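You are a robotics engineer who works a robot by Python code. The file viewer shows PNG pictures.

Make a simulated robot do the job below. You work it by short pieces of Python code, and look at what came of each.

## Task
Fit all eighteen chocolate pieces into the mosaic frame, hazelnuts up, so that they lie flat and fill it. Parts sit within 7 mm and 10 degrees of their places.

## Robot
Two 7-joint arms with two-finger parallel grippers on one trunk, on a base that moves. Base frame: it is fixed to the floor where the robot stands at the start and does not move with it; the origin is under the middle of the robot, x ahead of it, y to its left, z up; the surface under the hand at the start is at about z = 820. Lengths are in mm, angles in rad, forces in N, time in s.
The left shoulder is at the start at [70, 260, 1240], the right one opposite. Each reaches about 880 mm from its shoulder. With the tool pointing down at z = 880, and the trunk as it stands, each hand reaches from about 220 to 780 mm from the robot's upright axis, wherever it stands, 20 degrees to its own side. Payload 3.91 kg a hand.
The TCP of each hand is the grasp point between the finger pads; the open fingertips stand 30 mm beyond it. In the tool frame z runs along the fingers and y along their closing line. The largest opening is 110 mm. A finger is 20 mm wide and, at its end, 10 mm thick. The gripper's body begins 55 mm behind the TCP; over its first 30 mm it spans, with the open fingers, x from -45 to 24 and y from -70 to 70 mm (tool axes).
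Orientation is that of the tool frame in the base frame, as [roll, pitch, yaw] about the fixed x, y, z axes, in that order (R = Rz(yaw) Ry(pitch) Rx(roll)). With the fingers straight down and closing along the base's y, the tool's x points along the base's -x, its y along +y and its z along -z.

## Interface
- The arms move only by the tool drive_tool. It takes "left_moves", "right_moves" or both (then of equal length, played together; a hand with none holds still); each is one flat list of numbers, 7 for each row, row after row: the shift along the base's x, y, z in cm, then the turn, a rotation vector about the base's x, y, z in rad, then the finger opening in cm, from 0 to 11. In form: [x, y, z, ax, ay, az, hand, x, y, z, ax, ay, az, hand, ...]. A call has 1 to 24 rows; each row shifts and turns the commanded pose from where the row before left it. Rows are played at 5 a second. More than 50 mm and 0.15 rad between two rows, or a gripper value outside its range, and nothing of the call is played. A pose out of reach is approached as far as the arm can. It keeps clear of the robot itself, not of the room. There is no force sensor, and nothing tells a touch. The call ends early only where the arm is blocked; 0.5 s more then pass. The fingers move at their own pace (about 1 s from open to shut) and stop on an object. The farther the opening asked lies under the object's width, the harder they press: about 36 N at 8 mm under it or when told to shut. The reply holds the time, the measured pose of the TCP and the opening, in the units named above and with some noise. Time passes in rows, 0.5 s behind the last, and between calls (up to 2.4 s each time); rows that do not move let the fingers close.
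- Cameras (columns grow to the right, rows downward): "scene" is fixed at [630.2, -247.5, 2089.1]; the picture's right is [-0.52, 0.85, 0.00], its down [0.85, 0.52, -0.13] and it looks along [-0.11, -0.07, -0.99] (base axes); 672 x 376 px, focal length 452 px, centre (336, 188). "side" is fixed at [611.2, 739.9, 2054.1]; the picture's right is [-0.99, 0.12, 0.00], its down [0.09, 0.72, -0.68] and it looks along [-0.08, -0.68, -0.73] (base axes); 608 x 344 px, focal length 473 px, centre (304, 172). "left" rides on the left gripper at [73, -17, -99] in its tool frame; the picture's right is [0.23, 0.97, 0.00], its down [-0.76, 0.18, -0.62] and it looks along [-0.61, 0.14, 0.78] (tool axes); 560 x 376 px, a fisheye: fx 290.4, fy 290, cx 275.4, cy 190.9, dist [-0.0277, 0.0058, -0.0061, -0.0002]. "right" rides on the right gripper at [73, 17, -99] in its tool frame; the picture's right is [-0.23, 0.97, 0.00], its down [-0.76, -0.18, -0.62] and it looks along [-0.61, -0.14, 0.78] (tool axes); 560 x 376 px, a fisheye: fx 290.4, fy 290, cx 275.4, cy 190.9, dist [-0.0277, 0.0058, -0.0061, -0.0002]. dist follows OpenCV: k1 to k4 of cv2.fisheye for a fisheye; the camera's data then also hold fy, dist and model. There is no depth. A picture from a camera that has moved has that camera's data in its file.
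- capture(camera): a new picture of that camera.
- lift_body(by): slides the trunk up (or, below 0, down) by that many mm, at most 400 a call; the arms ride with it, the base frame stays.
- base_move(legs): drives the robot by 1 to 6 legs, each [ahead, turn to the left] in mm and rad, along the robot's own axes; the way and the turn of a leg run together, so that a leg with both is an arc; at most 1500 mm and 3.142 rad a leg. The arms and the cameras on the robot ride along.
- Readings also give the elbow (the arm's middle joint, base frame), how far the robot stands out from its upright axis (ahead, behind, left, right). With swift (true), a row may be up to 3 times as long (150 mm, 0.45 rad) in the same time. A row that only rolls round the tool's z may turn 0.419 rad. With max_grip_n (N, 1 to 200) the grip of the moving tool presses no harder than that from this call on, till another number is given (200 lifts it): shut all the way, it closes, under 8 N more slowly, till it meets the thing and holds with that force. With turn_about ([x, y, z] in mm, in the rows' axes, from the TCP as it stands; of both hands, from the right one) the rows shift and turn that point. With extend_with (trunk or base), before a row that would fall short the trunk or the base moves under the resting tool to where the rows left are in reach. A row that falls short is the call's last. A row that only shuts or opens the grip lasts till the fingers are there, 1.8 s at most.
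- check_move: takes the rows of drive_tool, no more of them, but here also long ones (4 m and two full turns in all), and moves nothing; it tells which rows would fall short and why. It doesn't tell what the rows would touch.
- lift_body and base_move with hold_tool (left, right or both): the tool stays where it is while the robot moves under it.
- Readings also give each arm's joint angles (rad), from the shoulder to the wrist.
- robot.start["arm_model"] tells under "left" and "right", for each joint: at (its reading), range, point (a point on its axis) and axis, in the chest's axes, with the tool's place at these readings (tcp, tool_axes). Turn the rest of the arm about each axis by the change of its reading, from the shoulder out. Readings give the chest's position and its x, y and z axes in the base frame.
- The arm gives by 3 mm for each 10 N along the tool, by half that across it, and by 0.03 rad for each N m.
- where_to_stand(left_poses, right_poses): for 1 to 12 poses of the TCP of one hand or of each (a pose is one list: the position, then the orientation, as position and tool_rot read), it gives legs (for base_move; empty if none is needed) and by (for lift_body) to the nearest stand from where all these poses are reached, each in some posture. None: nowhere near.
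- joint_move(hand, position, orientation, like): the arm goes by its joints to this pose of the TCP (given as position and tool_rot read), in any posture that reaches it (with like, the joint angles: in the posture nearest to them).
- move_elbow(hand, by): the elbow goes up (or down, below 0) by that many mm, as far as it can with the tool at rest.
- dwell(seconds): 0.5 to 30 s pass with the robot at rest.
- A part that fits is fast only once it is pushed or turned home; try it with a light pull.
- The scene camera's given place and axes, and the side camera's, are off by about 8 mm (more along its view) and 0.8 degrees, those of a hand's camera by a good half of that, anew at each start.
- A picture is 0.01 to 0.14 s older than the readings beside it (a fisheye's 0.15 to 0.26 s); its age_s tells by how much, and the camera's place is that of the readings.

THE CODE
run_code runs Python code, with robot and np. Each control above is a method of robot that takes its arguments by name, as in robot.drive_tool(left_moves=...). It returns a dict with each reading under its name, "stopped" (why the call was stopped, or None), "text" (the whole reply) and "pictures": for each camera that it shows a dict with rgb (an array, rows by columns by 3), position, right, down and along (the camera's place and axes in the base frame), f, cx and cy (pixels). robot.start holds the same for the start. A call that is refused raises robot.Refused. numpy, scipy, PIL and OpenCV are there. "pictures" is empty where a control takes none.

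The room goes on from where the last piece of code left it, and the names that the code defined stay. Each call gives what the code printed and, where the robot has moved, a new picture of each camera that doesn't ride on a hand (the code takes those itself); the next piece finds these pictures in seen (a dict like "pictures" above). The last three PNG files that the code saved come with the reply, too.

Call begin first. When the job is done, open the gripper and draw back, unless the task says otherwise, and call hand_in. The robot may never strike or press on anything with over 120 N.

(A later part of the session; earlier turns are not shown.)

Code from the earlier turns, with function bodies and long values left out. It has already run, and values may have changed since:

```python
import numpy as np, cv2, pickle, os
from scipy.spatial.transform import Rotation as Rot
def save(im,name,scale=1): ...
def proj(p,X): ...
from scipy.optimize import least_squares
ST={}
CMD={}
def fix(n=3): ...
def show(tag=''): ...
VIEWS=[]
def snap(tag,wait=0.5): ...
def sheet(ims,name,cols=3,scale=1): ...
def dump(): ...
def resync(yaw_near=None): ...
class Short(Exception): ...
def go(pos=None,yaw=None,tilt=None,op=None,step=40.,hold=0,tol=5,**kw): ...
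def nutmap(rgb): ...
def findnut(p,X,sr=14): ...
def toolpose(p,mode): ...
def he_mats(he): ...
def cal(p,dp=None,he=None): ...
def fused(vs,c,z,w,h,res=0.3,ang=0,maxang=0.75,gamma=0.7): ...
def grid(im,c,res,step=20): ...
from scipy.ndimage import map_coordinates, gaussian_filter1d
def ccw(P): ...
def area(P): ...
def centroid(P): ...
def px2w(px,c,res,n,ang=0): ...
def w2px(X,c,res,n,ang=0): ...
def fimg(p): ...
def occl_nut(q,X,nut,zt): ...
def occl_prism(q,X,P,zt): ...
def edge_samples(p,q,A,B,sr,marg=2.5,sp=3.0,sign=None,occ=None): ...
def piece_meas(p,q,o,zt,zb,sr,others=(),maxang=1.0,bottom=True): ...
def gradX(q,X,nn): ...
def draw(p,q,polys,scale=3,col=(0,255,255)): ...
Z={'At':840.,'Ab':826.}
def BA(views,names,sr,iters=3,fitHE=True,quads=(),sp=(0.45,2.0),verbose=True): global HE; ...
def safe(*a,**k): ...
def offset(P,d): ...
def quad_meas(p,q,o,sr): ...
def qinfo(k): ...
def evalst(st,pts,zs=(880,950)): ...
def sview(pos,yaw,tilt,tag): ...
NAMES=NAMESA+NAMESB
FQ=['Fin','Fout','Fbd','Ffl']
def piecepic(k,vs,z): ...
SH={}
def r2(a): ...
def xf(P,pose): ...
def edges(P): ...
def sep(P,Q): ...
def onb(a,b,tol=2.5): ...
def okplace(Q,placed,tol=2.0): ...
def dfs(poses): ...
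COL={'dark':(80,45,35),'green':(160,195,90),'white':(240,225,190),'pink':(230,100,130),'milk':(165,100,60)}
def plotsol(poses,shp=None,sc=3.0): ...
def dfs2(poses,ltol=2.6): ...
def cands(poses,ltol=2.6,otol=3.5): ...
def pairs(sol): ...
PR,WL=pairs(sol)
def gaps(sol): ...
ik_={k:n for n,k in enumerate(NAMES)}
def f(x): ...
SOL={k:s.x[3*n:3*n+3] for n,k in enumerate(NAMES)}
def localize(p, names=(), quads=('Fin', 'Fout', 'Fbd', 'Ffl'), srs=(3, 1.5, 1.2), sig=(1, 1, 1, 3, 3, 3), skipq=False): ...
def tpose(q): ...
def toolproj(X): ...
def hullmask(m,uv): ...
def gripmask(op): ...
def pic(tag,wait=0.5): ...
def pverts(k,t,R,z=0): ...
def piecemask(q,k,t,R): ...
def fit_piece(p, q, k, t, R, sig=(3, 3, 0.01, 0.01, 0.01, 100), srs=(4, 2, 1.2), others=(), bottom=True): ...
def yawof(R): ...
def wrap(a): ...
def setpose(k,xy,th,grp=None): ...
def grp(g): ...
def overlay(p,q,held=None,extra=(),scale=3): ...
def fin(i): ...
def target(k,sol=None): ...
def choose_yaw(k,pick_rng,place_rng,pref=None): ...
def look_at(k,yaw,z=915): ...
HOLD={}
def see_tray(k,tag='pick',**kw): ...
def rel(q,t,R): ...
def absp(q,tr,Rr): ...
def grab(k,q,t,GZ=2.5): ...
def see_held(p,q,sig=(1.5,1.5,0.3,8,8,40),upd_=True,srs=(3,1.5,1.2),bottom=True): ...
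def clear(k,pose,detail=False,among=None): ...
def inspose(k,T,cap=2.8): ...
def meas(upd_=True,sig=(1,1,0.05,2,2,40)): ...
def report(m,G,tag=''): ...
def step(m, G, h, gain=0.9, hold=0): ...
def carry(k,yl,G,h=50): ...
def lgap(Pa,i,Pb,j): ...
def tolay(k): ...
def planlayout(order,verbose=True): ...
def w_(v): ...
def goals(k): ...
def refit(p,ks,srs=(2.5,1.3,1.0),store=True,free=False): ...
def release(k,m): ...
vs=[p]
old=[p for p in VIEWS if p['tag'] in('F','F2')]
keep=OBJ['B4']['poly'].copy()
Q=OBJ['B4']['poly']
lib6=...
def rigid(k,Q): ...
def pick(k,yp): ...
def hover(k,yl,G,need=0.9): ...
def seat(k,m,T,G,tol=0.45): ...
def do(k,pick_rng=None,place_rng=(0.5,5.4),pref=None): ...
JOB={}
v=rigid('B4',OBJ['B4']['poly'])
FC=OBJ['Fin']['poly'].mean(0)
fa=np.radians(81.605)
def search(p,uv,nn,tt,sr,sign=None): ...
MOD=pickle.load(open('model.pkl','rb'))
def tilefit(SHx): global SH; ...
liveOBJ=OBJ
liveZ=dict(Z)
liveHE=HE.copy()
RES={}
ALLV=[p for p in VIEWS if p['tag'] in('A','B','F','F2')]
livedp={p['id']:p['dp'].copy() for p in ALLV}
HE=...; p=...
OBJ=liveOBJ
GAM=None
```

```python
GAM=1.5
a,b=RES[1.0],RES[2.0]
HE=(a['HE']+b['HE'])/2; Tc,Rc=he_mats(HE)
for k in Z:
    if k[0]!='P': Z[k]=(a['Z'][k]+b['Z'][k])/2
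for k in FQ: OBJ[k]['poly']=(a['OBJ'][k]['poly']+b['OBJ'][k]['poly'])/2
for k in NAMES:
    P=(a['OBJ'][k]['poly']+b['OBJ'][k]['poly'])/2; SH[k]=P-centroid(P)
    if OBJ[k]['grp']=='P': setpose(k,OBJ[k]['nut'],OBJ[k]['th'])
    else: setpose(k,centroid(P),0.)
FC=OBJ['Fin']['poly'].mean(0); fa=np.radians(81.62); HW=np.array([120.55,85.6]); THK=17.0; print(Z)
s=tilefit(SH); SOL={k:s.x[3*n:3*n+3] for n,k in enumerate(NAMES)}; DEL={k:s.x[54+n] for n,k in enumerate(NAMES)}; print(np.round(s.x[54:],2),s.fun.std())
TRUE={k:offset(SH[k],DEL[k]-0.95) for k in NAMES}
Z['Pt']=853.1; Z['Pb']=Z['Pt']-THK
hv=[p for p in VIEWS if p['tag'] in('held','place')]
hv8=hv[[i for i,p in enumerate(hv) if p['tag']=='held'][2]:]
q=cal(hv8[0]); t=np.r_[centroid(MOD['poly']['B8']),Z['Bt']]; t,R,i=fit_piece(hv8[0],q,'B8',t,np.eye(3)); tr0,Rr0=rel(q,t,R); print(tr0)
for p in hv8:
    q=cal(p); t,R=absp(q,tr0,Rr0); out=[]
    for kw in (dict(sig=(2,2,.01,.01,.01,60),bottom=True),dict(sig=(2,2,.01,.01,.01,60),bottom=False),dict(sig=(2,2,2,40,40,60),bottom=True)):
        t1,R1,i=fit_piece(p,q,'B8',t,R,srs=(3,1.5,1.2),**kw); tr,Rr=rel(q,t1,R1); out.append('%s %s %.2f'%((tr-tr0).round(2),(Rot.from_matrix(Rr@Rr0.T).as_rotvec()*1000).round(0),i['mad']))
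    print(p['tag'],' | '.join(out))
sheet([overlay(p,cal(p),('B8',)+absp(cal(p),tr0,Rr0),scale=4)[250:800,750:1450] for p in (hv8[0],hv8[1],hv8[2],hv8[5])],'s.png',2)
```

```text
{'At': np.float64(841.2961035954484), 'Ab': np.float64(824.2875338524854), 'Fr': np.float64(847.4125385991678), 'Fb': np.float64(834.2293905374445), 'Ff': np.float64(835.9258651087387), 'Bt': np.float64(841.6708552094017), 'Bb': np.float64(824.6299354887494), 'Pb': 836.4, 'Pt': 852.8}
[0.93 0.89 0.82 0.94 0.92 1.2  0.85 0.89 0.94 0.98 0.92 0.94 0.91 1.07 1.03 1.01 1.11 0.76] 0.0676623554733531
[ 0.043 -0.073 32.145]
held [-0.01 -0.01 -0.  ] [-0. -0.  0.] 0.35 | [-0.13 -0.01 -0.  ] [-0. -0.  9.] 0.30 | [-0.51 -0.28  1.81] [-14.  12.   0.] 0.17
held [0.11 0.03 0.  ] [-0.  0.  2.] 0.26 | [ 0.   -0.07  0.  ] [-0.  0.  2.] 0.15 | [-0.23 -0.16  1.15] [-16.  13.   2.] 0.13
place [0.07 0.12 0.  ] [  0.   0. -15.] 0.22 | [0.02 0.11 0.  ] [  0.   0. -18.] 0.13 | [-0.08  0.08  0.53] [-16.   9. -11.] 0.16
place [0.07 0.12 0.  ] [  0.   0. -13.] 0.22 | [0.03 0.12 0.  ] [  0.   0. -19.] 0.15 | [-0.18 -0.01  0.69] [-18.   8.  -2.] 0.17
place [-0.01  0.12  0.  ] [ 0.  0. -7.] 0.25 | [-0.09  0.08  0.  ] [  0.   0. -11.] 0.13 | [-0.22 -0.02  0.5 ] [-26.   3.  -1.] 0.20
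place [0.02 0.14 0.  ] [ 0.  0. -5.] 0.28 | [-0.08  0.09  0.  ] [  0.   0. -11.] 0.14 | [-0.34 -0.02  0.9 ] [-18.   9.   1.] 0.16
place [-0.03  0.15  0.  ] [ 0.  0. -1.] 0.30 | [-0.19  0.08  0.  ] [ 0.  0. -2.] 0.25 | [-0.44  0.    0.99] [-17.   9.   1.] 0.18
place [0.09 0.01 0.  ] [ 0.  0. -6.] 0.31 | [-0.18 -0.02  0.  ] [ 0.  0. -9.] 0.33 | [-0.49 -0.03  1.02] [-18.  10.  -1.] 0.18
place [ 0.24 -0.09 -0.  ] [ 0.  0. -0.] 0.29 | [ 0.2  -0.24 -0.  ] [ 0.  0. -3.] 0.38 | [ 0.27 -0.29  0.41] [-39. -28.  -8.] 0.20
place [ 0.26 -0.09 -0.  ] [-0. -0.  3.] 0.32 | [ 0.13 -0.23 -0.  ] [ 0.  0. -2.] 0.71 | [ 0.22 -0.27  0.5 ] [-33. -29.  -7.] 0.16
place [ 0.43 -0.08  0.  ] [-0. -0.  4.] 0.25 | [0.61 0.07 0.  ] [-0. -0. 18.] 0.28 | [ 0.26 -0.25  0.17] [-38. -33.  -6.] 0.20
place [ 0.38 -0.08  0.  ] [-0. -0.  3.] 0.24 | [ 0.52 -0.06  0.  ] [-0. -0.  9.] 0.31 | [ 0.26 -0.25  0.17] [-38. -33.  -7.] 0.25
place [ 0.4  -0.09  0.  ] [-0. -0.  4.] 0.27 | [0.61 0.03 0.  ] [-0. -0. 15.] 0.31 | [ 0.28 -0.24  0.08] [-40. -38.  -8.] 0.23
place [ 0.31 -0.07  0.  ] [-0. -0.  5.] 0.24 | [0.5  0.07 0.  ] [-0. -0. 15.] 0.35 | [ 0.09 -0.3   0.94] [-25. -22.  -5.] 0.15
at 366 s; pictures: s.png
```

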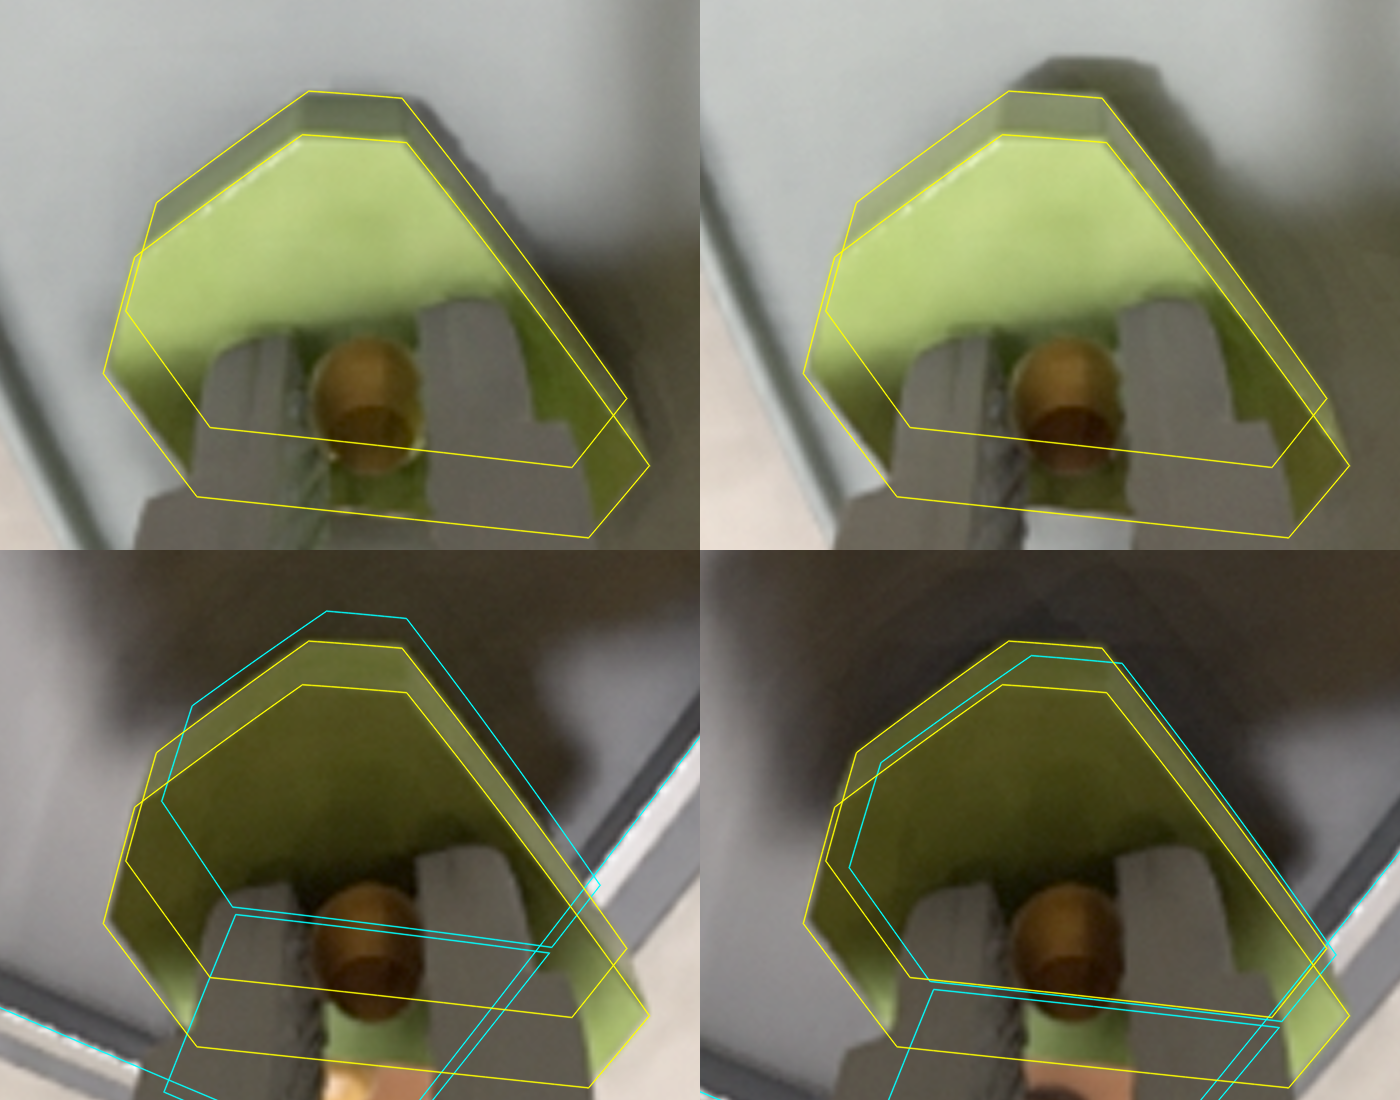

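```python
lib7=r'''
def see_held(p,q,sig=None,upd_=True,srs=(3,1.5,1.2),bottom=True):
    k=HOLD['k']; t,R=absp(q,HOLD['tr'],HOLD['Rr']); t1,R1,i=fit_piece(p,q,k,t,R,sig=(1,1,.01,.01,.01,40),srs=srs,bottom=bottom)
    tr,Rr=rel(q,t1,R1); i['dt']=tr-HOLD['tr']; i['dr']=Rot.from_matrix(Rr@HOLD['Rr'].T).as_rotvec()*1000
    HOLD['n']=HOLD.get('n',0.6)+1; gain=1/HOLD['n']
    if np.abs(i['dt']).max()>0.7 or abs(i['dr'][2])>30: gain=max(gain,0.5)
    if upd_: HOLD.update(tr=HOLD['tr']+gain*i['dt'],Rr=Rot.from_rotvec(gain*i['dr']/1000).as_matrix()@HOLD['Rr'])
    t,R=absp(q,HOLD['tr'],HOLD['Rr'])
    return t,R,i
def pick(k,yp):
    o=OBJ[k]
    go([*CMD['p'][:2],max(CMD['p'][2],935)],op=36)
    mid=np.array([560,-600.]) if o['nut'][1]<-780 else o['nut']
    go([*mid,935],yp,0,36)
    p,q,t,R,i=look_at(k,yp)
    if i['inl']<0.55 or np.abs(i['d'][:2]).max()>2.5:
        save(overlay(p,q,(k,t,R))[:850],'d.png'); raise RuntimeError('piece not where expected')
    setpose(k,t,yawof(R))
    p,q,t,R=grab(k,q,t); HOLD['tr']=HOLD['tr']+np.array([-0.18,-0.04,0.3])
    if not 12.5<ST['o']<16: raise RuntimeError('odd grip')
    for dz in (22,22):
        go(CMD['p']+[0,0,dz],step=12); p=pic('held'); q=cal(p); t,R,i=see_held(p,q); print('  lifted',ST['o'],i['dt'].round(2),i['dr'].round(0),fin(i))
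        if i['inl']<0.5 or np.abs(i['dt']).max()>1.5:
            save(overlay(p,q,(k,t,R))[:850],'d.png'); raise RuntimeError('slipped?')
'''
open('lib7.py','w').write(lib7); exec(lib7)
for u in ('B4','B8'):
    q,o=refit(VIEWS[-1],[u]); print(u,o[u][2]['d'].round(2),clear(u,np.r_[OBJ[u]['nut'],OBJ[u]['th']],True))
do('B9')
```

```text
B4 [-0.18 -0.04 -0.    0.   -0.   -0.84] {'-L': 0.37, '+S': 0.99, 'B8': 1.32}
B8 [-0.03  0.34  0.   -0.    0.    4.69] {'-L': 0.87, 'B4': 1.43}
B9 yaws 4.75 1.3
goal B9 final {'+S': 0.65, 'B4': 1.45, 'B8': 1.31} insert {'+S': 3.24, 'B8': 3.23}
look B9 dp [ 0.  -0.3 -0.7  1.6 -1.5  1.5] moved [ 0.22 -0.11 -1.76] n120 inl1.00 mad0.12 tool-cmd [ 0.4 -2.9  0.4  2.1  1.1  6.7]
  nut in tool [-0.82 -0.43 43.42] n113 inl1.00 mad0.13
  nut in tool [-0.28 -0.26 31.76] n118 inl1.00 mad0.10
  gripped 14.4 nut in tool [-0.74  0.21 32.32] turned 7.9 n101 inl0.94 mad0.12 [0.1  0.07 0.01 0.01 0.01 4.18]
  lifted 14.4 [0.17 0.13 0.  ] [ 0.  0. -0.] n101 inl1.00 mad0.07
  lifted 14.4 [ 0.05 -0.    0.  ] [-0. -0.  1.] n101 inl0.95 mad0.08
   bottom+42.9 err(1.16 -1.19 3) clr1.61 | cam n501 mad0.17 sd0.14 | held n100 inl0.92 mad0.12 d(-0.09 -0.34 1) tilt(-2 2) op14.4
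   bottom+31.4 err(0.58 0.07 3) clr2.88 | cam n494 mad0.22 sd0.13 | held n100 inl0.93 mad0.15 d(-0.12 -0.29 -1) tilt(-2 3) op14.4
   bottom+25.2 err(-0.02 -0.48 -5) clr2.88 | cam n465 mad0.24 sd0.13 | held n100 inl0.96 mad0.16 d(-0.11 -0.21 -1) tilt(-2 2) op14.4
   bottom+20.5 err(0.93 0.19 -5) clr2.62 | cam n494 mad0.25 sd0.12 | held n100 inl0.96 mad0.16 d(-0.11 -0.18 -1) tilt(-1 2) op14.4
   bottom+12.1 err(-0.11 -0.19 2) clr3.12 | cam n413 mad0.27 sd0.11 | held n100 inl0.94 mad0.16 d(-0.14 -0.16 -2) tilt(-1 5) op14.4
   bottom+8.2 err(-0.22 0.77 2) clr2.35 | cam n391 mad0.25 sd0.11 | held n100 inl0.93 mad0.17 d(-0.15 -0.16 -4) tilt(-0 6) op14.4
   bottom+4.4 err(0.63 -0.59 0) clr1.21 | cam n377 mad0.33 sd0.11 | held n99 inl0.63 mad0.24 d(-0.32 -0.32 -9) tilt(1 6) op14.4
   bottom+2.7 err(0.75 1.16 -1) clr1.25 | cam n377 mad0.34 sd0.10 | held n101 inl0.57 mad0.09 d(-0.19 0.06 -6) tilt(2 6) op14.4
   bottom+1.3 err(0.13 0.71 -1) clr0.69 | cam n379 mad0.35 sd0.10 | held n101 inl0.53 mad0.10 d(-0.18 0.12 -5) tilt(1 5) op14.4
   bottom+1.4 err(0.10 0.71 -0) clr0.64 | cam n379 mad0.35 sd0.10 | held n101 inl0.54 mad0.09 d(-0.17 0.09 -4) tilt(1 5) op14.4
   bottom+1.8 err(0.46 -0.24 3) clr0.84 | cam n376 mad0.31 sd0.11 | held n99 inl0.54 mad0.12 d(-0.43 -1.03 -5) tilt(1 4) op14.4
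  down bottom+0.3 err(0.78 -0.13 4) clr0.69 | cam n368 mad0.32 sd0.10 | held n100 inl0.56 mad0.11 d(-0.26 -0.70 -3) tilt(3 5) op14.4
  free fit dz -2.40 tilt 31 -21 sd [ 0.9 21.  16.1]
  placed B9 shift at release [-1.54 -0.74 10.28] n93 inl0.98 mad0.12 clear {'+S': -0.31, 'B4': 0.21, 'B8': 1.32} vs nominal [-1.7  0.8]
at 407 s; pictures: scene, side, B9.png
```

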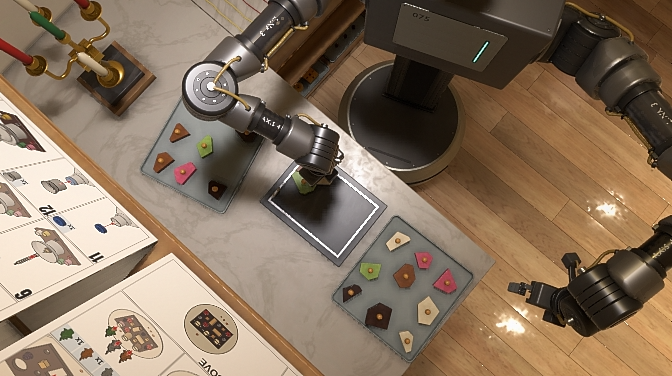

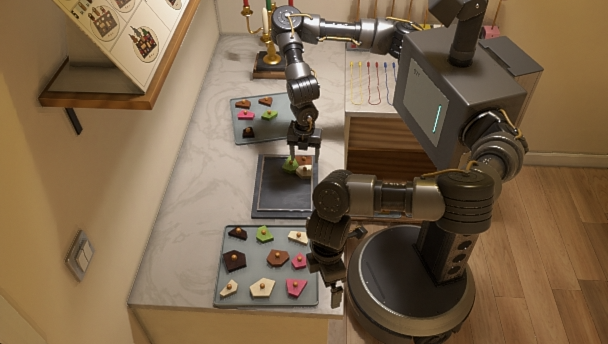

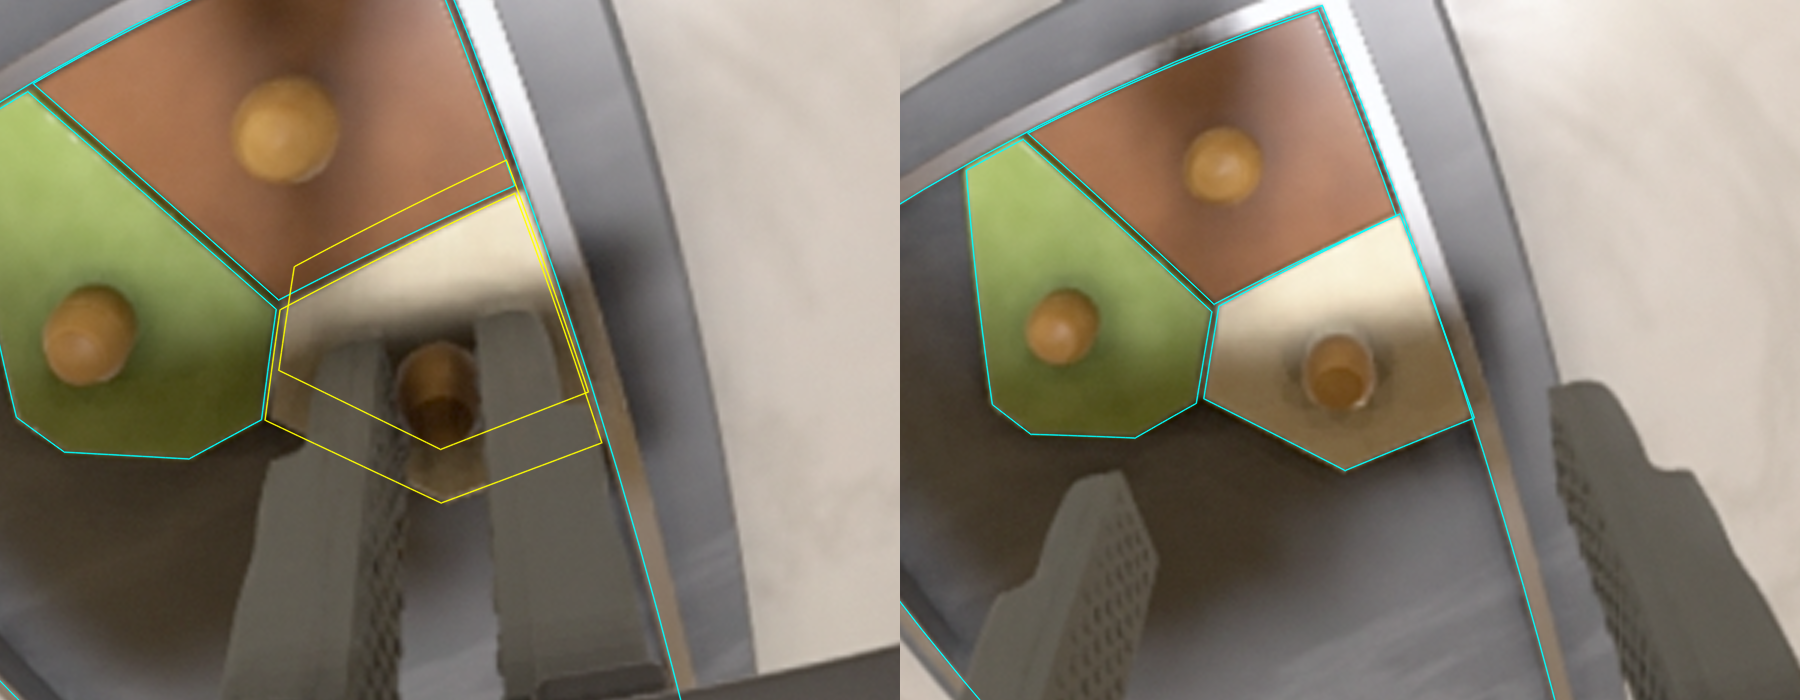

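```python
lib8=r'''
NB={(a,i):b for a,i,b,j in PR}; WALL={(k,i) for k,i,d,s in WL}
def piece_meas(p,q,o,zt,zb,sr,others=(),maxang=1.0,bottom=True):
    P=o['poly']; res=[]; c=q['position']; ce=centroid(P); k=o.get('name')
    if np.arctan2(np.linalg.norm(ce-c[:2]),c[2]-zt)>maxang: return res
    def occ(X):
        m=occl_nut(q,X,o['nut'],zt)
        for u in others:
            if u is not o and np.linalg.norm(u['nut']-o['nut'])<90: m|=occl_nut(q,X,u['nut'],zt)|occl_prism(q,X,u['poly'],zt)
        return m
    for i in range(len(P)):
        a,b=P[i],P[(i+1)%len(P)]; e=(b-a)/np.linalg.norm(b-a); n=np.array([e[1],-e[0]]); m=(a+b)/2
        d=n@(c[:2]-m); wpx=d/(c[2]-zt)*(zt-zb)*290/np.linalg.norm(np.r_[m,zt]-c)*np.cos(np.arctan2(d,c[2]-zt))
        todo=[]; sign=None
        if o['grp']=='P' and (k,i) in NB and OBJ[NB[k,i]]['grp']=='P':
            todo=[('joint',zt,sr)]; sign=(-.6,-.6,-.5)
        elif o['grp']=='P' and (k,i) in WALL:
            if wpx<-4: todo=[('wall',zt,min(sr,1.5))]
            elif wpx>2: todo=[('wall',zt,min(sr,1.5))]; sign=(-.6,-.6,-.5)
        elif wpx<0.2: todo=[('far',zt,sr)]
        elif wpx>4: todo=[('near',zt,min(sr,wpx/2))]+([('bot',zb,min(sr,wpx/2))] if bottom else [])
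        for kind,z,s_ in todo:
            r=edge_samples(p,q,np.r_[a,z],np.r_[b,z],s_,occ=occ,sign=sign)
            if r is not None: r.update(i=i,kind=kind,slope=d/(c[2]-zt)); res.append(r)
    return res
KW={'far':1,'near':0.4,'bot':0.2,'joint':0.6,'wall':0.3}
def rigidBA(views,names,srs=(3,2,1.3,1.2),fitz=False,sigp=(1.0,1.0,25.),free=False):
    n=0; ix={}
    for k in names: ix[k]=n; n+=6
    for p in views: ix[p['id']]=n; n+=6; p['inframe']=[OBJ[u] for u in names]
    iz=n; n+=1; tot={k:np.zeros(6) for k in names}; zt0=Z['Pt']
    for sr in srs:
        M=[]
        for p in views:
            q=cal(p)
            for k in names:
                for r in piece_meas(p,q,OBJ[k],Z['Pt'],Z['Pb'],sr,[OBJ[u] for u in names],bottom=False): r.update(p=p,k=k); M.append(r)
            for k in FQ:
                for r in OBJ[k]['meas'](p,q,OBJ[k],sr): r.update(p=p,k=None); M.append(r)
        for it in range(3):
            H=np.zeros((n,n)); b=np.zeros(n); Q={p['id']:cal(p) for p in views}
            for r in M:
                q=Q[r['p']['id']]; X=r['X']; k=r['k']
                if k:
                    P=OBJ[k]['poly']; i=r['i']; s=r['s'][:,None]; X=np.c_[P[i]*(1-s)+P[(i+1)%len(P)]*s,np.full(len(s),Z['Pt'])]
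                    d=X[:,:2]-OBJ[k]['nut']; X[:,2]+=tot[k][3]+d@tot[k][4:6]/1000
                u0,g=gradX(q,X,r['nn']); e=((u0-r['uv'])*r['nn']).sum(1); r['e']=e; v=ix[r['p']['id']]
                J=np.c_[-g,-np.cross(X-q['tool'][0],g)/1000]; id_=np.r_[v:v+6]
                if k: J=np.c_[J,g[:,:2],(d[:,0]*g[:,1]-d[:,1]*g[:,0])/1000,g[:,2],g[:,2:]*d/1000,g[:,2]]; id_=np.r_[id_,ix[k]:ix[k]+6,iz]
                w=np.clip((r['g']-3)/12,0,1)/(1+(e/(0.4*max(1,sr/1.2)))**2)/0.25*KW.get(r['kind'],0.5)
                H[np.ix_(id_,id_)]+=J.T@(J*w[:,None]); b[id_]+=J.T@(w*e)
            def prior(i0,val,sg): sg=np.array(sg,float); j=np.arange(i0,i0+len(sg)); H[j,j]+=1/sg**2; b[j]+=val/sg**2
            for p in views: prior(ix[p['id']],p['dp'],[.6]*3+[2.2]*3)
            for k in names: prior(ix[k],tot[k],list(sigp)+([3,60,60] if free else [1e-3]*3))
            prior(iz,np.array([Z['Pt']-zt0]),[2 if fitz else 1e-3])
            d=-np.linalg.solve(H,b); Z['Pt']+=d[iz]; Z['Pb']=Z['Pt']-THK
            for p in views: p['dp']=p['dp']+d[ix[p['id']]:ix[p['id']]+6]
            for k in names:
                dd=d[ix[k]:ix[k]+6]; tot[k]+=dd; setpose(k,OBJ[k]['nut']+dd[:2],OBJ[k]['th']+dd[2]/1000)
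    mad=np.median(np.abs(np.concatenate([r['e'][r['g']>6] for r in M])))
    return tot,mad,M
def pose_of(k): return np.r_[OBJ[k]['nut'],OBJ[k]['th']]
def survey(around,first=(),yaws=None,z=935,**kw):
    vs=list(first); y0=CMD['yaw']
    if yaws is None:
        s=1 if y0<2.9 else -1; yaws=[y0+s*1.1,y0+s*2.2]
    c=0.55*np.array(around)+0.45*FC
    for y in yaws:
        safe([*c,z],y,0,110); vs.append(pic('P'))
    tot,mad,M=rigidBA(vs,grp('P'),**kw)
    print('  survey mad%.2f Pt%.2f'%(mad,Z['Pt']),{k:tuple(float(x) for x in v[:3].round(1)) for k,v in tot.items() if np.abs(v[:3]*[1,1,.03]).max()>0.3})
    return vs
def meas(upd_=True):
    k=HOLD['k']; p=pic('place'); q=cal(p); t,R=absp(q,HOLD['tr'],HOLD['Rr']); m0=p['mask']
    p['mask']=m0|piecemask(q,k,t,R); p['inframe']=[OBJ[u] for u in grp('P')]
    q=localize(p,grp('P'),srs=(3,1.5,1.2),sig=(.7,.7,.7,2.2,2.2,2.2)); p['mask']=m0
    high=t[2]-Z['Pt']>22
    t,R,i=see_held(p,q,upd_=high,srs=(2,1.2),bottom=t[2]-Z['Pt']>17)
    m=dict(p=p,q=q,t=t,R=R,i=i,pose=np.r_[t[:2],yawof(R)]); HOLD['m']=m; return m
def seat(k,m,T,G,tol=0.45):
    for h,fr in ((13,0),(8,0.2),(4.5,0.6),(2.5,1)):
        g=G+(np.r_[(T-G)[:2],wrap(T[2]-G[2])])*fr; step(m,g,h,gain=0.7); m=meas(); report(m,g)
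        if m['t'][2]-Z['Pt']-h>2.0 or np.abs(m['i']['dt']).max()>1.3 or m['i']['inl']<0.35: raise RuntimeError('blocked?')
    for it in range(3):
        e=m['pose']-T
        if np.hypot(*e[:2])<tol and abs(wrap(e[2]))<0.012: break
        step(m,T,1.5,gain=0.7); m=meas(); report(m,T)
    step(m,T,-0.4,gain=0.5); m=meas(); report(m,T,'down')
    if m['t'][2]-Z['Pt']>0.9: step(m,T,-0.3,gain=0.3); m=meas(); report(m,T,'down')
    if m['t'][2]-Z['Pt']>1.3: raise RuntimeError('not down')
    return m
def release(k,m):
    go(op=24,hold=1); setpose(k,m['pose'],m['pose'][2],'P'); HOLD.clear()
    go(CMD['p']+[0,0,18],step=9); go(CMD['p']+[0,0,30],op=110,step=20)
    p=pic('check'); vs=survey(OBJ[k]['nut'],[p])
    print('  placed',k,'clear',clear(k,pose_of(k),True),'vs nominal',(tolay(k)-SOL[k])[:2].round(1))
    return p,cal(p)
'''
open('lib8.py','w').write(lib8); exec(lib8)
for k in NAMES: OBJ[k]['name']=k
vs=survey(OBJ['B9']['nut'],[VIEWS[-1]],yaws=[2.4,3.6,4.8],fitz=True)
for u in grp('P'): print(u,clear(u,pose_of(u),True))
im=fused(vs,FC,Z['Pt'],270,200,res=0.25,ang=fa-np.pi/2,maxang=1.0).copy()
def drawtop(im,res=0.25):
    n=im.shape[1],im.shape[0]
    for u in grp('P'):
        for v in w2px(OBJ[u]['poly'],FC,res,n,fa-np.pi/2): cv2.circle(im,tuple(np.round(v*16).astype(int)),20,(0,255,255),-1,cv2.LINE_AA,4)
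    return im
save(drawtop(im),'top.png')
```

```text
survey mad0.15 Pt853.34 {'B4': (-0.3, -1.2, 11.3)}
B4 {'-L': -0.88, '+S': 0.9, 'B8': 1.87, 'B9': 1.88}
B8 {'-L': 0.57, 'B4': 1.87, 'B9': 1.78}
B9 {'+S': -0.37, 'B4': 1.88, 'B8': 1.78}
at 416 s; pictures: scene, side, top.png
```

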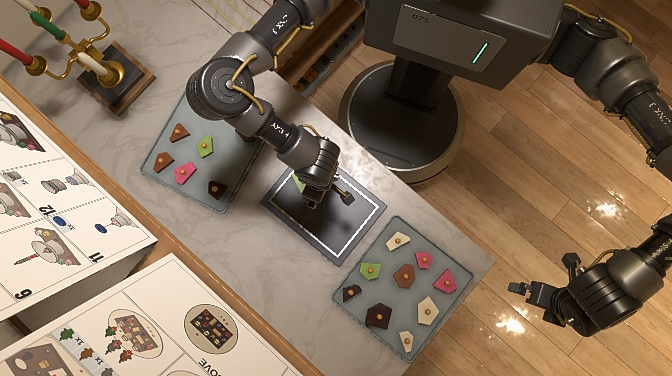

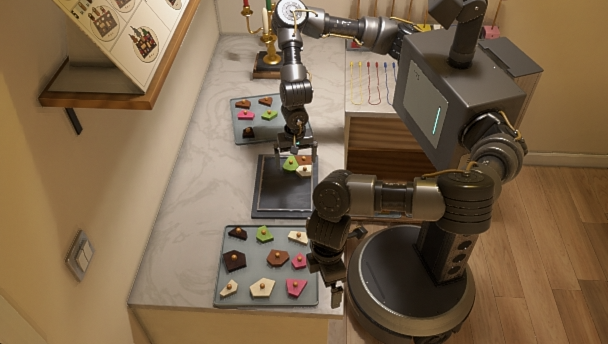

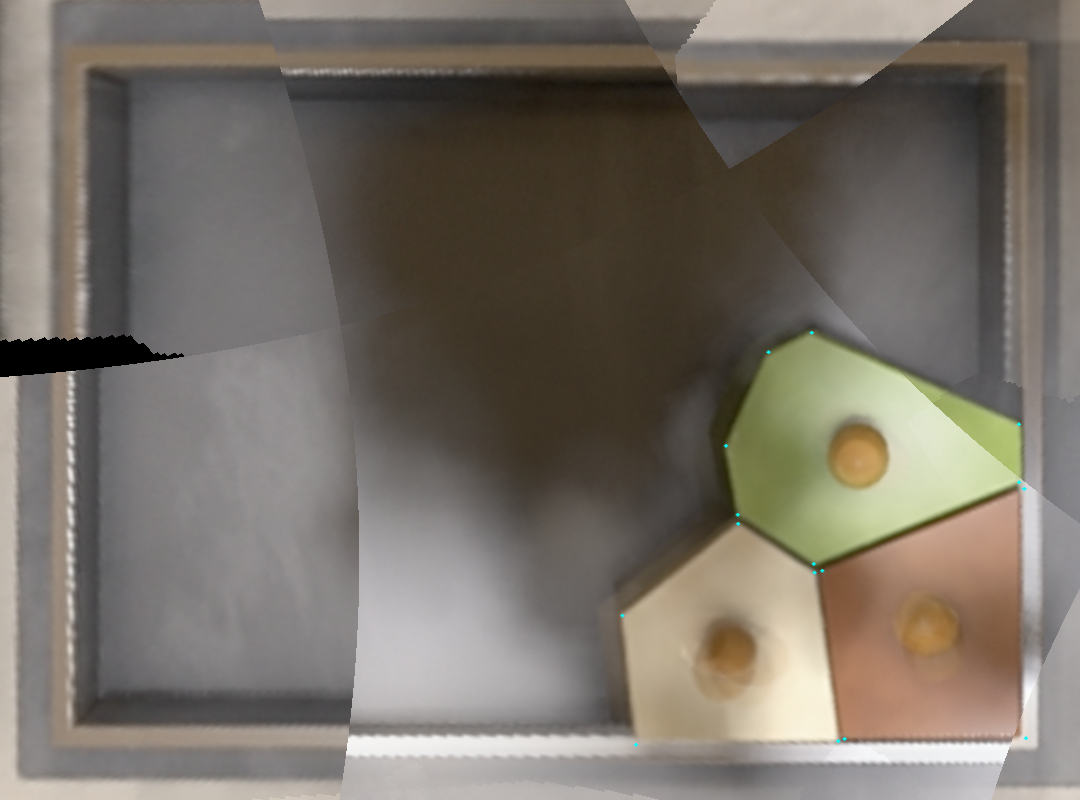

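```python
lib9=r'''
def rigidBA(views,names,srs=(2.5,2,1.5,1.5),fitz=False,sigp=(0.5,0.5,15.),free=False):
    n=0; ix={}
    for k in names: ix[k]=n; n+=6
    for p in views: ix[p['id']]=n; n+=6; p['inframe']=[OBJ[u] for u in names]
    iz=n; n+=1; tot={k:np.zeros(6) for k in names}; zt0=Z['Pt']; beta={}
    for a,i,b_,j in PR:
        if a<b_ and a in names and b_ in names: ix[a,b_]=n; n+=1; beta[a,b_]=0.
    for sr in srs:
        M=[]
        for p in views:
            q=cal(p)
            for k in names:
                for r in piece_meas(p,q,OBJ[k],Z['Pt'],Z['Pb'],sr,[OBJ[u] for u in names],bottom=False): r.update(p=p,k=k); M.append(r)
            for k in FQ:
                for r in OBJ[k]['meas'](p,q,OBJ[k],sr): r.update(p=p,k=None); M.append(r)
        for it in range(3):
            H=np.zeros((n,n)); b=np.zeros(n); Q={p['id']:cal(p) for p in views}
            for r in M:
                q=Q[r['p']['id']]; X=r['X']; k=r['k']
                if k:
                    P=OBJ[k]['poly']; i=r['i']; s=r['s'][:,None]; X=np.c_[P[i]*(1-s)+P[(i+1)%len(P)]*s,np.full(len(s),Z['Pt'])]
                    d=X[:,:2]-OBJ[k]['nut']; X[:,2]+=tot[k][3]+d@tot[k][4:6]/1000
                u0,g=gradX(q,X,r['nn']); e=((u0-r['uv'])*r['nn']).sum(1); v=ix[r['p']['id']]
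                J=np.c_[-g,-np.cross(X-q['tool'][0],g)/1000]; id_=np.r_[v:v+6]
                if k: J=np.c_[J,g[:,:2],(d[:,0]*g[:,1]-d[:,1]*g[:,0])/1000,g[:,2],g[:,2:]*d/1000,g[:,2]]; id_=np.r_[id_,ix[k]:ix[k]+6,iz]
                if r['kind']=='joint':
                    jk=tuple(sorted((k,NB[k,i]))); e=e-beta[jk]; J=np.c_[J,-np.ones(len(e))]; id_=np.r_[id_,ix[jk]]
                r['e']=e
                w=np.clip((r['g']-3)/12,0,1)/(1+(e/(0.4*max(1,sr/1.5)))**2)/0.25*KW.get(r['kind'],0.5)
                H[np.ix_(id_,id_)]+=J.T@(J*w[:,None]); b[id_]+=J.T@(w*e)
            def prior(i0,val,sg): sg=np.array(sg,float); j=np.arange(i0,i0+len(sg)); H[j,j]+=1/sg**2; b[j]+=val/sg**2
            for p in views: prior(ix[p['id']],p['dp'],[.6]*3+[2.2]*3)
            for k in names: prior(ix[k],tot[k],list(sigp)+([3,60,60] if free else [1e-3]*3))
            for jk in beta: prior(ix[jk],np.array([beta[jk]]),[0.6])
            prior(iz,np.array([Z['Pt']-zt0]),[2 if fitz else 1e-3])
            for k,i,dd,sg in WL:
                if k not in names: continue
                P=xf(TRUE[k],pose_of(k)); nw=sg*r2(fa)[:,dd]
                for v in (P[i],P[(i+1)%len(P)]):
                    e=nw@(v-FC)-HW[dd]
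                    if e>0:
                        d=v-OBJ[k]['nut']; J=np.r_[nw,(d[0]*nw[1]-d[1]*nw[0])/1000]; j=np.arange(ix[k],ix[k]+3); H[np.ix_(j,j)]+=np.outer(J,J)/0.08**2; b[j]+=J*e/0.08**2
            d=-np.linalg.solve(H,b); Z['Pt']+=d[iz]; Z['Pb']=Z['Pt']-THK
            for jk in beta: beta[jk]+=d[ix[jk]]
            for p in views: p['dp']=p['dp']+d[ix[p['id']]:ix[p['id']]+6]
            for k in names:
                dd=d[ix[k]:ix[k]+6]; tot[k]+=dd; setpose(k,OBJ[k]['nut']+dd[:2],OBJ[k]['th']+dd[2]/1000)
    mad=np.median(np.abs(np.concatenate([r['e'][r['g']>6] for r in M]))); BETA.clear(); BETA.update(beta)
    return tot,mad,M
BETA={}
KW['wall']=0.5
'''
open('lib9.py','w').write(lib9); exec(lib9)
setpose('B4',OBJ['B4']['nut']+[0.3,1.2],OBJ['B4']['th']-0.0113)
tot,mad,M=rigidBA(vs,grp('P'),fitz=True); print(mad,Z['Pt'],tot,BETA)
for u in grp('P'): print(u,clear(u,pose_of(u),True))
for r in M:
    if r['k'] and len(r['e'])>5: print(r['p']['id'],r['k'],r['i'],r['kind'],'sl%.2f'%r['slope'],len(r['e']),'e%.2f'%np.median(r['e'][r['g']>0]) if (r['g']>0).any() else '-','g%.0f'%np.median(r['g']),end=' | ')
def crop(p,c,scale=5,w=700,h=560):
    q=cal(p); u=(proj(q,np.r_[c,Z['Pt']])*scale).astype(int); im=overlay(p,q,scale=scale); x0=np.clip(u[0]-w//2,0,im.shape[1]-w); y0=np.clip(u[1]-h//2,0,im.shape[0]-h); return im[y0:y0+h,x0:x0+w]
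sheet([crop(p,(487,-420),w=900,h=650) for p in vs],'s.png',2)
```

```text
0.14609078923595928 853.5405000850724 {'B4': array([-0.177, -0.447,  8.42 , -0.   ,  0.   ,  0.   ]), 'B8': array([-0.168,  0.067,  0.958,  0.   ,  0.   ,  0.   ]), 'B9': array([ 0.248, -0.298, -3.16 ,  0.   ,  0.   ,  0.   ])} {('B8', 'B9'): np.float64(0.6274990741745331), ('B4', 'B8'): np.float64(0.28657757495845965), ('B4', 'B9'): np.float64(0.6982603926512687)}
B4 {'-L': -0.04, '+S': 0.98, 'B8': 1.56, 'B9': 0.84}
B8 {'-L': 0.6, 'B4': 1.56, 'B9': 1.25}
B9 {'+S': -0.01, 'B4': 0.84, 'B8': 1.25}
167 B4 2 joint sl-0.36 26 e-0.09 g44 | 167 B4 3 joint sl-0.26 20 e0.28 g15 | 167 B8 1 far sl-0.58 10 e0.10 g31 | 167 B8 2 far sl-0.35 6 e-0.00 g42 | 167 B8 3 joint sl0.07 9 e0.54 g18 | 167 B8 4 joint sl0.37 26 e-0.15 g68 | 167 B8 6 far sl-0.43 24 e-0.01 g48 | 167 B9 0 joint sl-0.06 9 e0.39 g35 | 167 B9 1 far sl-0.52 16 e-0.10 g64 | 167 B9 2 far sl-0.56 14 e-0.20 g53 | 167 B9 4 joint sl0.26 20 e-0.14 g86 | 168 B4 0 wall sl-0.60 18 e0.20 g75 | 168 B4 1 wall sl-0.21 28 e0.25 g80 | 168 B4 2 joint sl0.30 26 e0.36 g105 | 168 B4 3 joint sl-0.12 18 e0.56 g14 | 168 B8 1 far sl-0.12 11 e-0.13 g58 | 168 B8 2 far sl-0.24 7 e-0.14 g47 | 168 B8 3 joint sl-0.34 10 e0.04 g52 | 168 B8 4 joint sl-0.29 26 e0.19 g116 | 168 B9 0 joint sl0.35 10 e-0.09 g72 | 168 B9 2 far sl-0.40 12 e-0.08 g76 | 168 B9 3 wall sl-0.60 21 e-1.20 g0 | 168 B9 4 joint sl0.13 18 e-0.24 g60 | 169 B4 0 wall sl-0.70 15 e0.46 g34 | 169 B4 1 wall sl-0.70 16 e1.08 g31 | 169 B4 2 joint sl0.58 16 e-0.02 g58 | 169 B4 3 joint sl0.35 15 e0.14 g15 | 169 B8 1 near sl0.37 11 e-0.08 g56 | 169 B8 2 near sl0.23 6 e0.20 g86 | 169 B8 3 joint sl-0.16 8 e-0.11 g67 | 169 B8 4 joint sl-0.57 16 e-0.22 g94 | 169 B8 6 far sl-0.05 15 e-0.09 g59 | 169 B9 0 joint sl0.17 8 e0.07 g103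 | 169 B9 1 near sl0.49 16 e0.11 g90 | 169 B9 3 wall sl-0.71 20 e-0.45 g53 | 169 B9 4 joint sl-0.34 15 e0.07 g92 | 170 B4 0 wall sl-0.28 14 e0.02 g27 | 170 B4 1 wall sl-0.97 18 e0.25 g21 | 170 B4 2 joint sl0.29 17 e0.13 g47 | 170 B4 3 joint sl0.67 17 e0.11 g0 | 170 B8 1 near sl0.44 10 e-0.36 g46 | 170 B8 2 near sl0.56 6 e0.16 g95 | 170 B8 3 joint sl0.34 8 e0.01 g64 | 170 B8 4 joint sl-0.28 18 e-0.18 g80 | 170 B8 6 far sl-0.54 19 e-0.02 g41 | 170 B9 0 joint sl-0.33 8 e-0.17 g93 | 170 B9 1 near sl0.33 15 e0.08 g44 | 170 B9 2 near sl0.39 14 e-0.53 g44 | 170 B9 3 wall sl-0.29 19 e0.51 g35 | 170 B9 4 joint sl-0.66 17 e-0.19 g78 |
at 416 s; pictures: s.png
```

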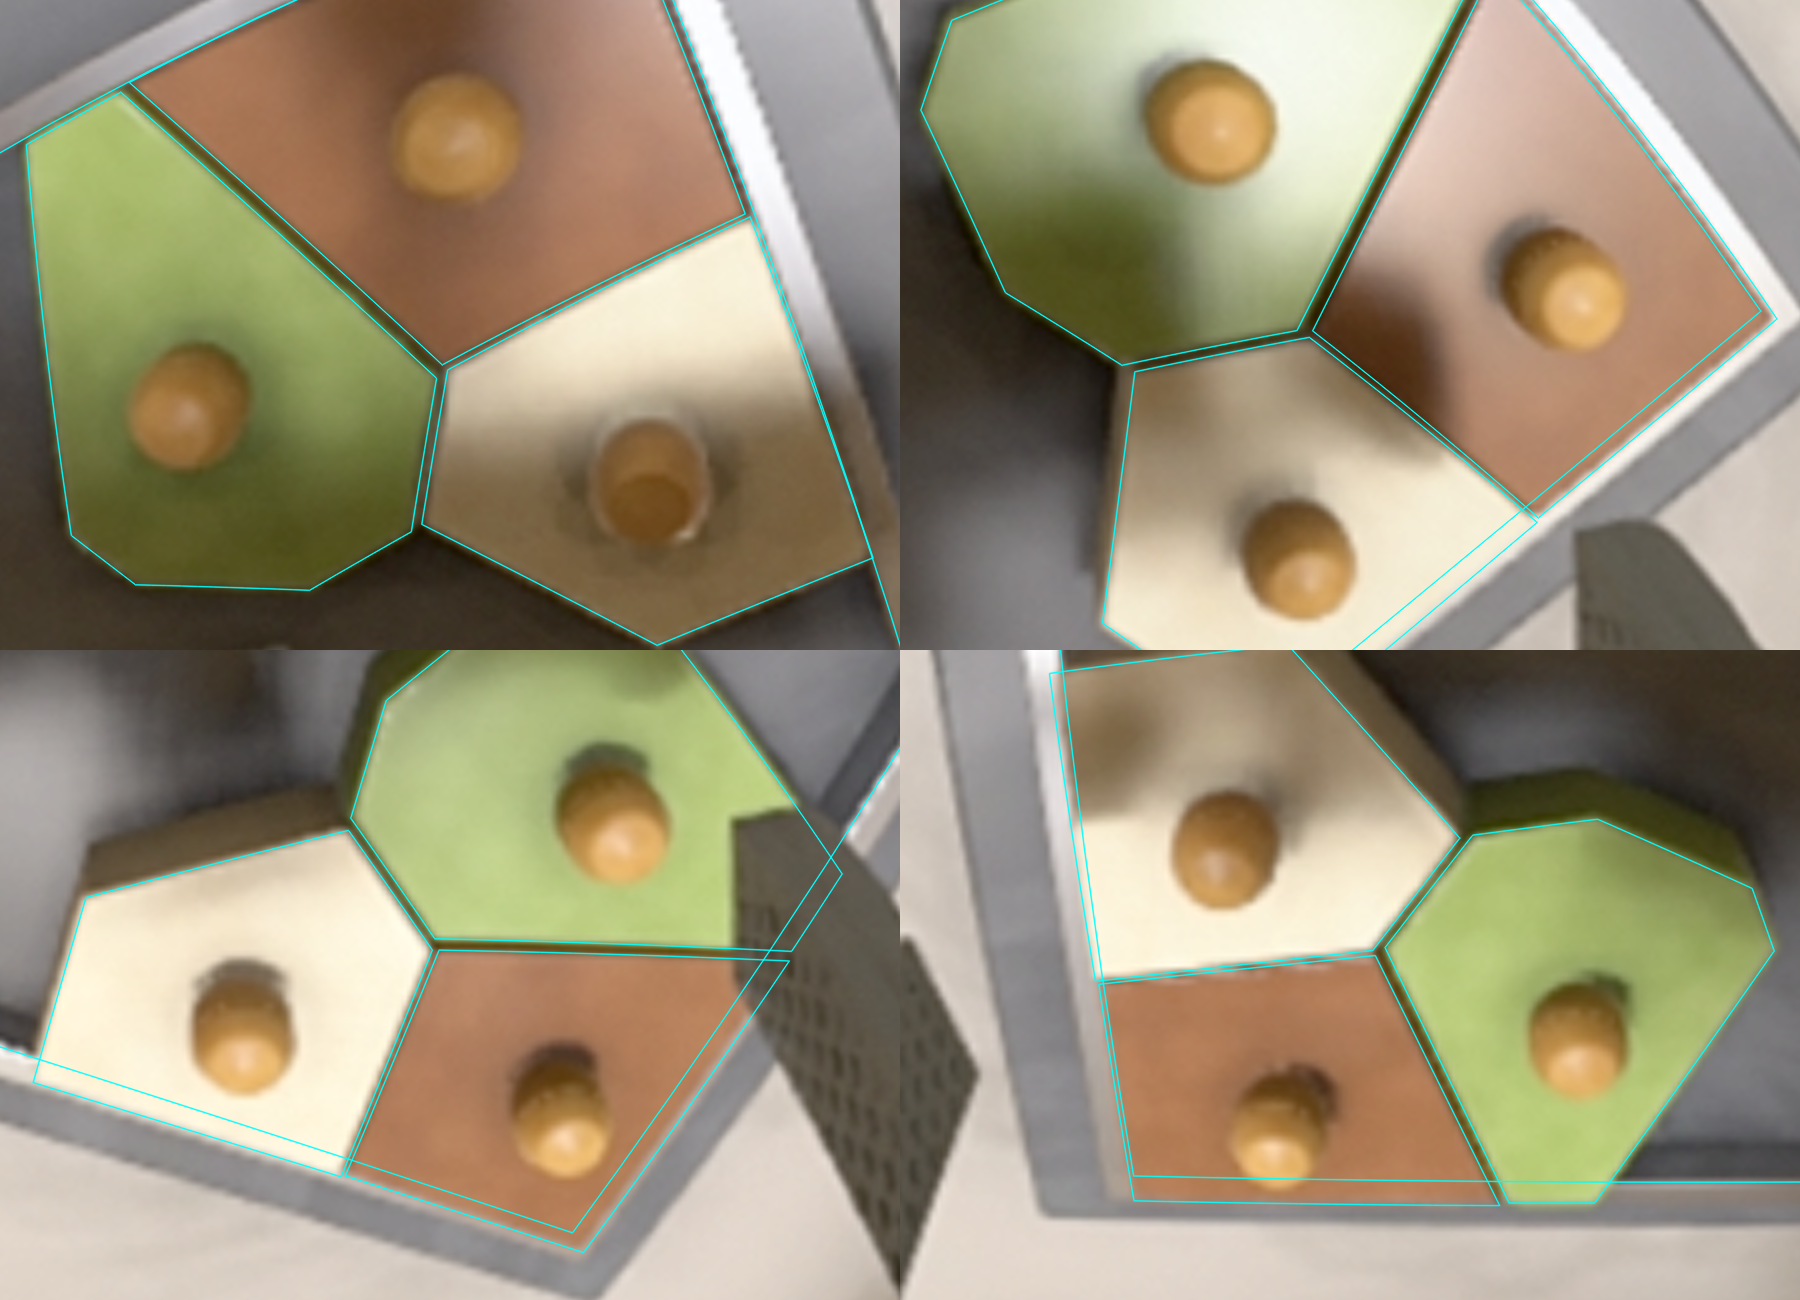

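```python
Z['Pt']=853.4; Z['Pb']=Z['Pt']-THK
do('B7')
```

```text
B7 yaws 1.55 3.59
goal B7 final {'B8': 1.21, 'B9': 1.58} insert {'B8': 3.68, 'B9': 3.69}
look B7 dp [-0.5 -0.6  0.8 -0.2 -0.6 -1.2] moved [ 0.01 -0.43 -0.49] n156 inl0.90 mad0.21 tool-cmd [ 1.7 -1.9  1.5  6.9 -4.9 -0.2]
  nut in tool [-0.27 -0.85 44.09] n143 inl0.68 mad0.32
  nut in tool [-0.46  1.06 32.75] n131 inl0.81 mad0.36
  gripped 14.1 nut in tool [-0.74  0.19 32.17] turned 4.0 n130 inl0.88 mad0.20 [0.06 0.07 0.01 0.01 0.01 2.9 ]
  lifted 14.1 [ 0.15 -0.06  0.  ] [ 0. -0. -0.] n129 inl0.80 mad0.21
  lifted 14.1 [ 0.11 -0.05  0.  ] [-0.  0.  1.] n129 inl0.75 mad0.25
   bottom+43.5 err(0.31 -1.45 6) clr2.17 | cam n485 mad0.10 sd0.17 | held n131 inl0.79 mad0.26 d(0.20 -0.20 -3) tilt(2 3) op14.1
   bottom+33.0 err(-0.51 0.76 -2) clr3.57 | cam n503 mad0.11 sd0.15 | held n130 inl0.87 mad0.22 d(0.07 -0.12 0) tilt(2 3) op14.1
   bottom+24.5 err(0.37 0.37 -3) clr4.08 | cam n516 mad0.11 sd0.14 | held n129 inl0.87 mad0.23 d(-0.03 -0.11 4) tilt(3 2) op14.1
   bottom+19.9 err(-0.12 0.04 6) clr3.54 | cam n522 mad0.11 sd0.14 | held n129 inl0.81 mad0.25 d(-0.01 -0.04 6) tilt(2 2) op14.1
   bottom+12.0 err(0.02 0.36 -3) clr3.83 | cam n533 mad0.12 sd0.13 | held n77 inl0.88 mad0.17 d(-0.18 0.26 -6) tilt(2 3) op14.1
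   bottom+8.1 err(-0.20 0.25 -3) clr3.16 | cam n537 mad0.13 sd0.13 | held n78 inl0.81 mad0.27 d(-0.24 0.26 -7) tilt(2 3) op14.1
   bottom+4.8 err(0.88 0.54 5) clr2.66 | cam n529 mad0.13 sd0.13 | held n77 inl0.84 mad0.25 d(-0.17 0.25 -5) tilt(3 3) op14.1
   bottom+2.0 err(0.55 -0.31 -3) clr0.91 | cam n527 mad0.13 sd0.13 | held n78 inl0.85 mad0.25 d(-0.26 0.32 -9) tilt(2 2) op14.1
   bottom+2.1 err(0.52 -0.19 -3) clr1.03 | cam n527 mad0.13 sd0.13 | held n77 inl0.79 mad0.27 d(-0.33 0.25 -7) tilt(3 2) op14.1
   bottom+1.4 err(-0.37 0.37 6) clr1.36 | cam n528 mad0.14 sd0.13 | held n78 inl0.78 mad0.23 d(-0.29 0.28 -8) tilt(1 3) op14.1
   bottom+1.6 err(-0.03 -0.40 -2) clr0.82 | cam n526 mad0.13 sd0.13 | held n78 inl0.82 mad0.24 d(-0.30 0.32 -11) tilt(1 2) op14.1
  down bottom-0.3 err(0.07 -0.33 -2) clr0.90 | cam n516 mad0.15 sd0.13 | held n79 inl0.68 mad0.18 d(-0.30 0.32 -9) tilt(2 3) op14.1
  survey mad0.13 Pt853.40 {'B7': (0.4, 0.2, -14.1)}
  placed B7 clear {'B8': 1.08, 'B9': 1.37} vs nominal [-1.2  1. ]
at 466 s; pictures: scene, side, B7.png
```

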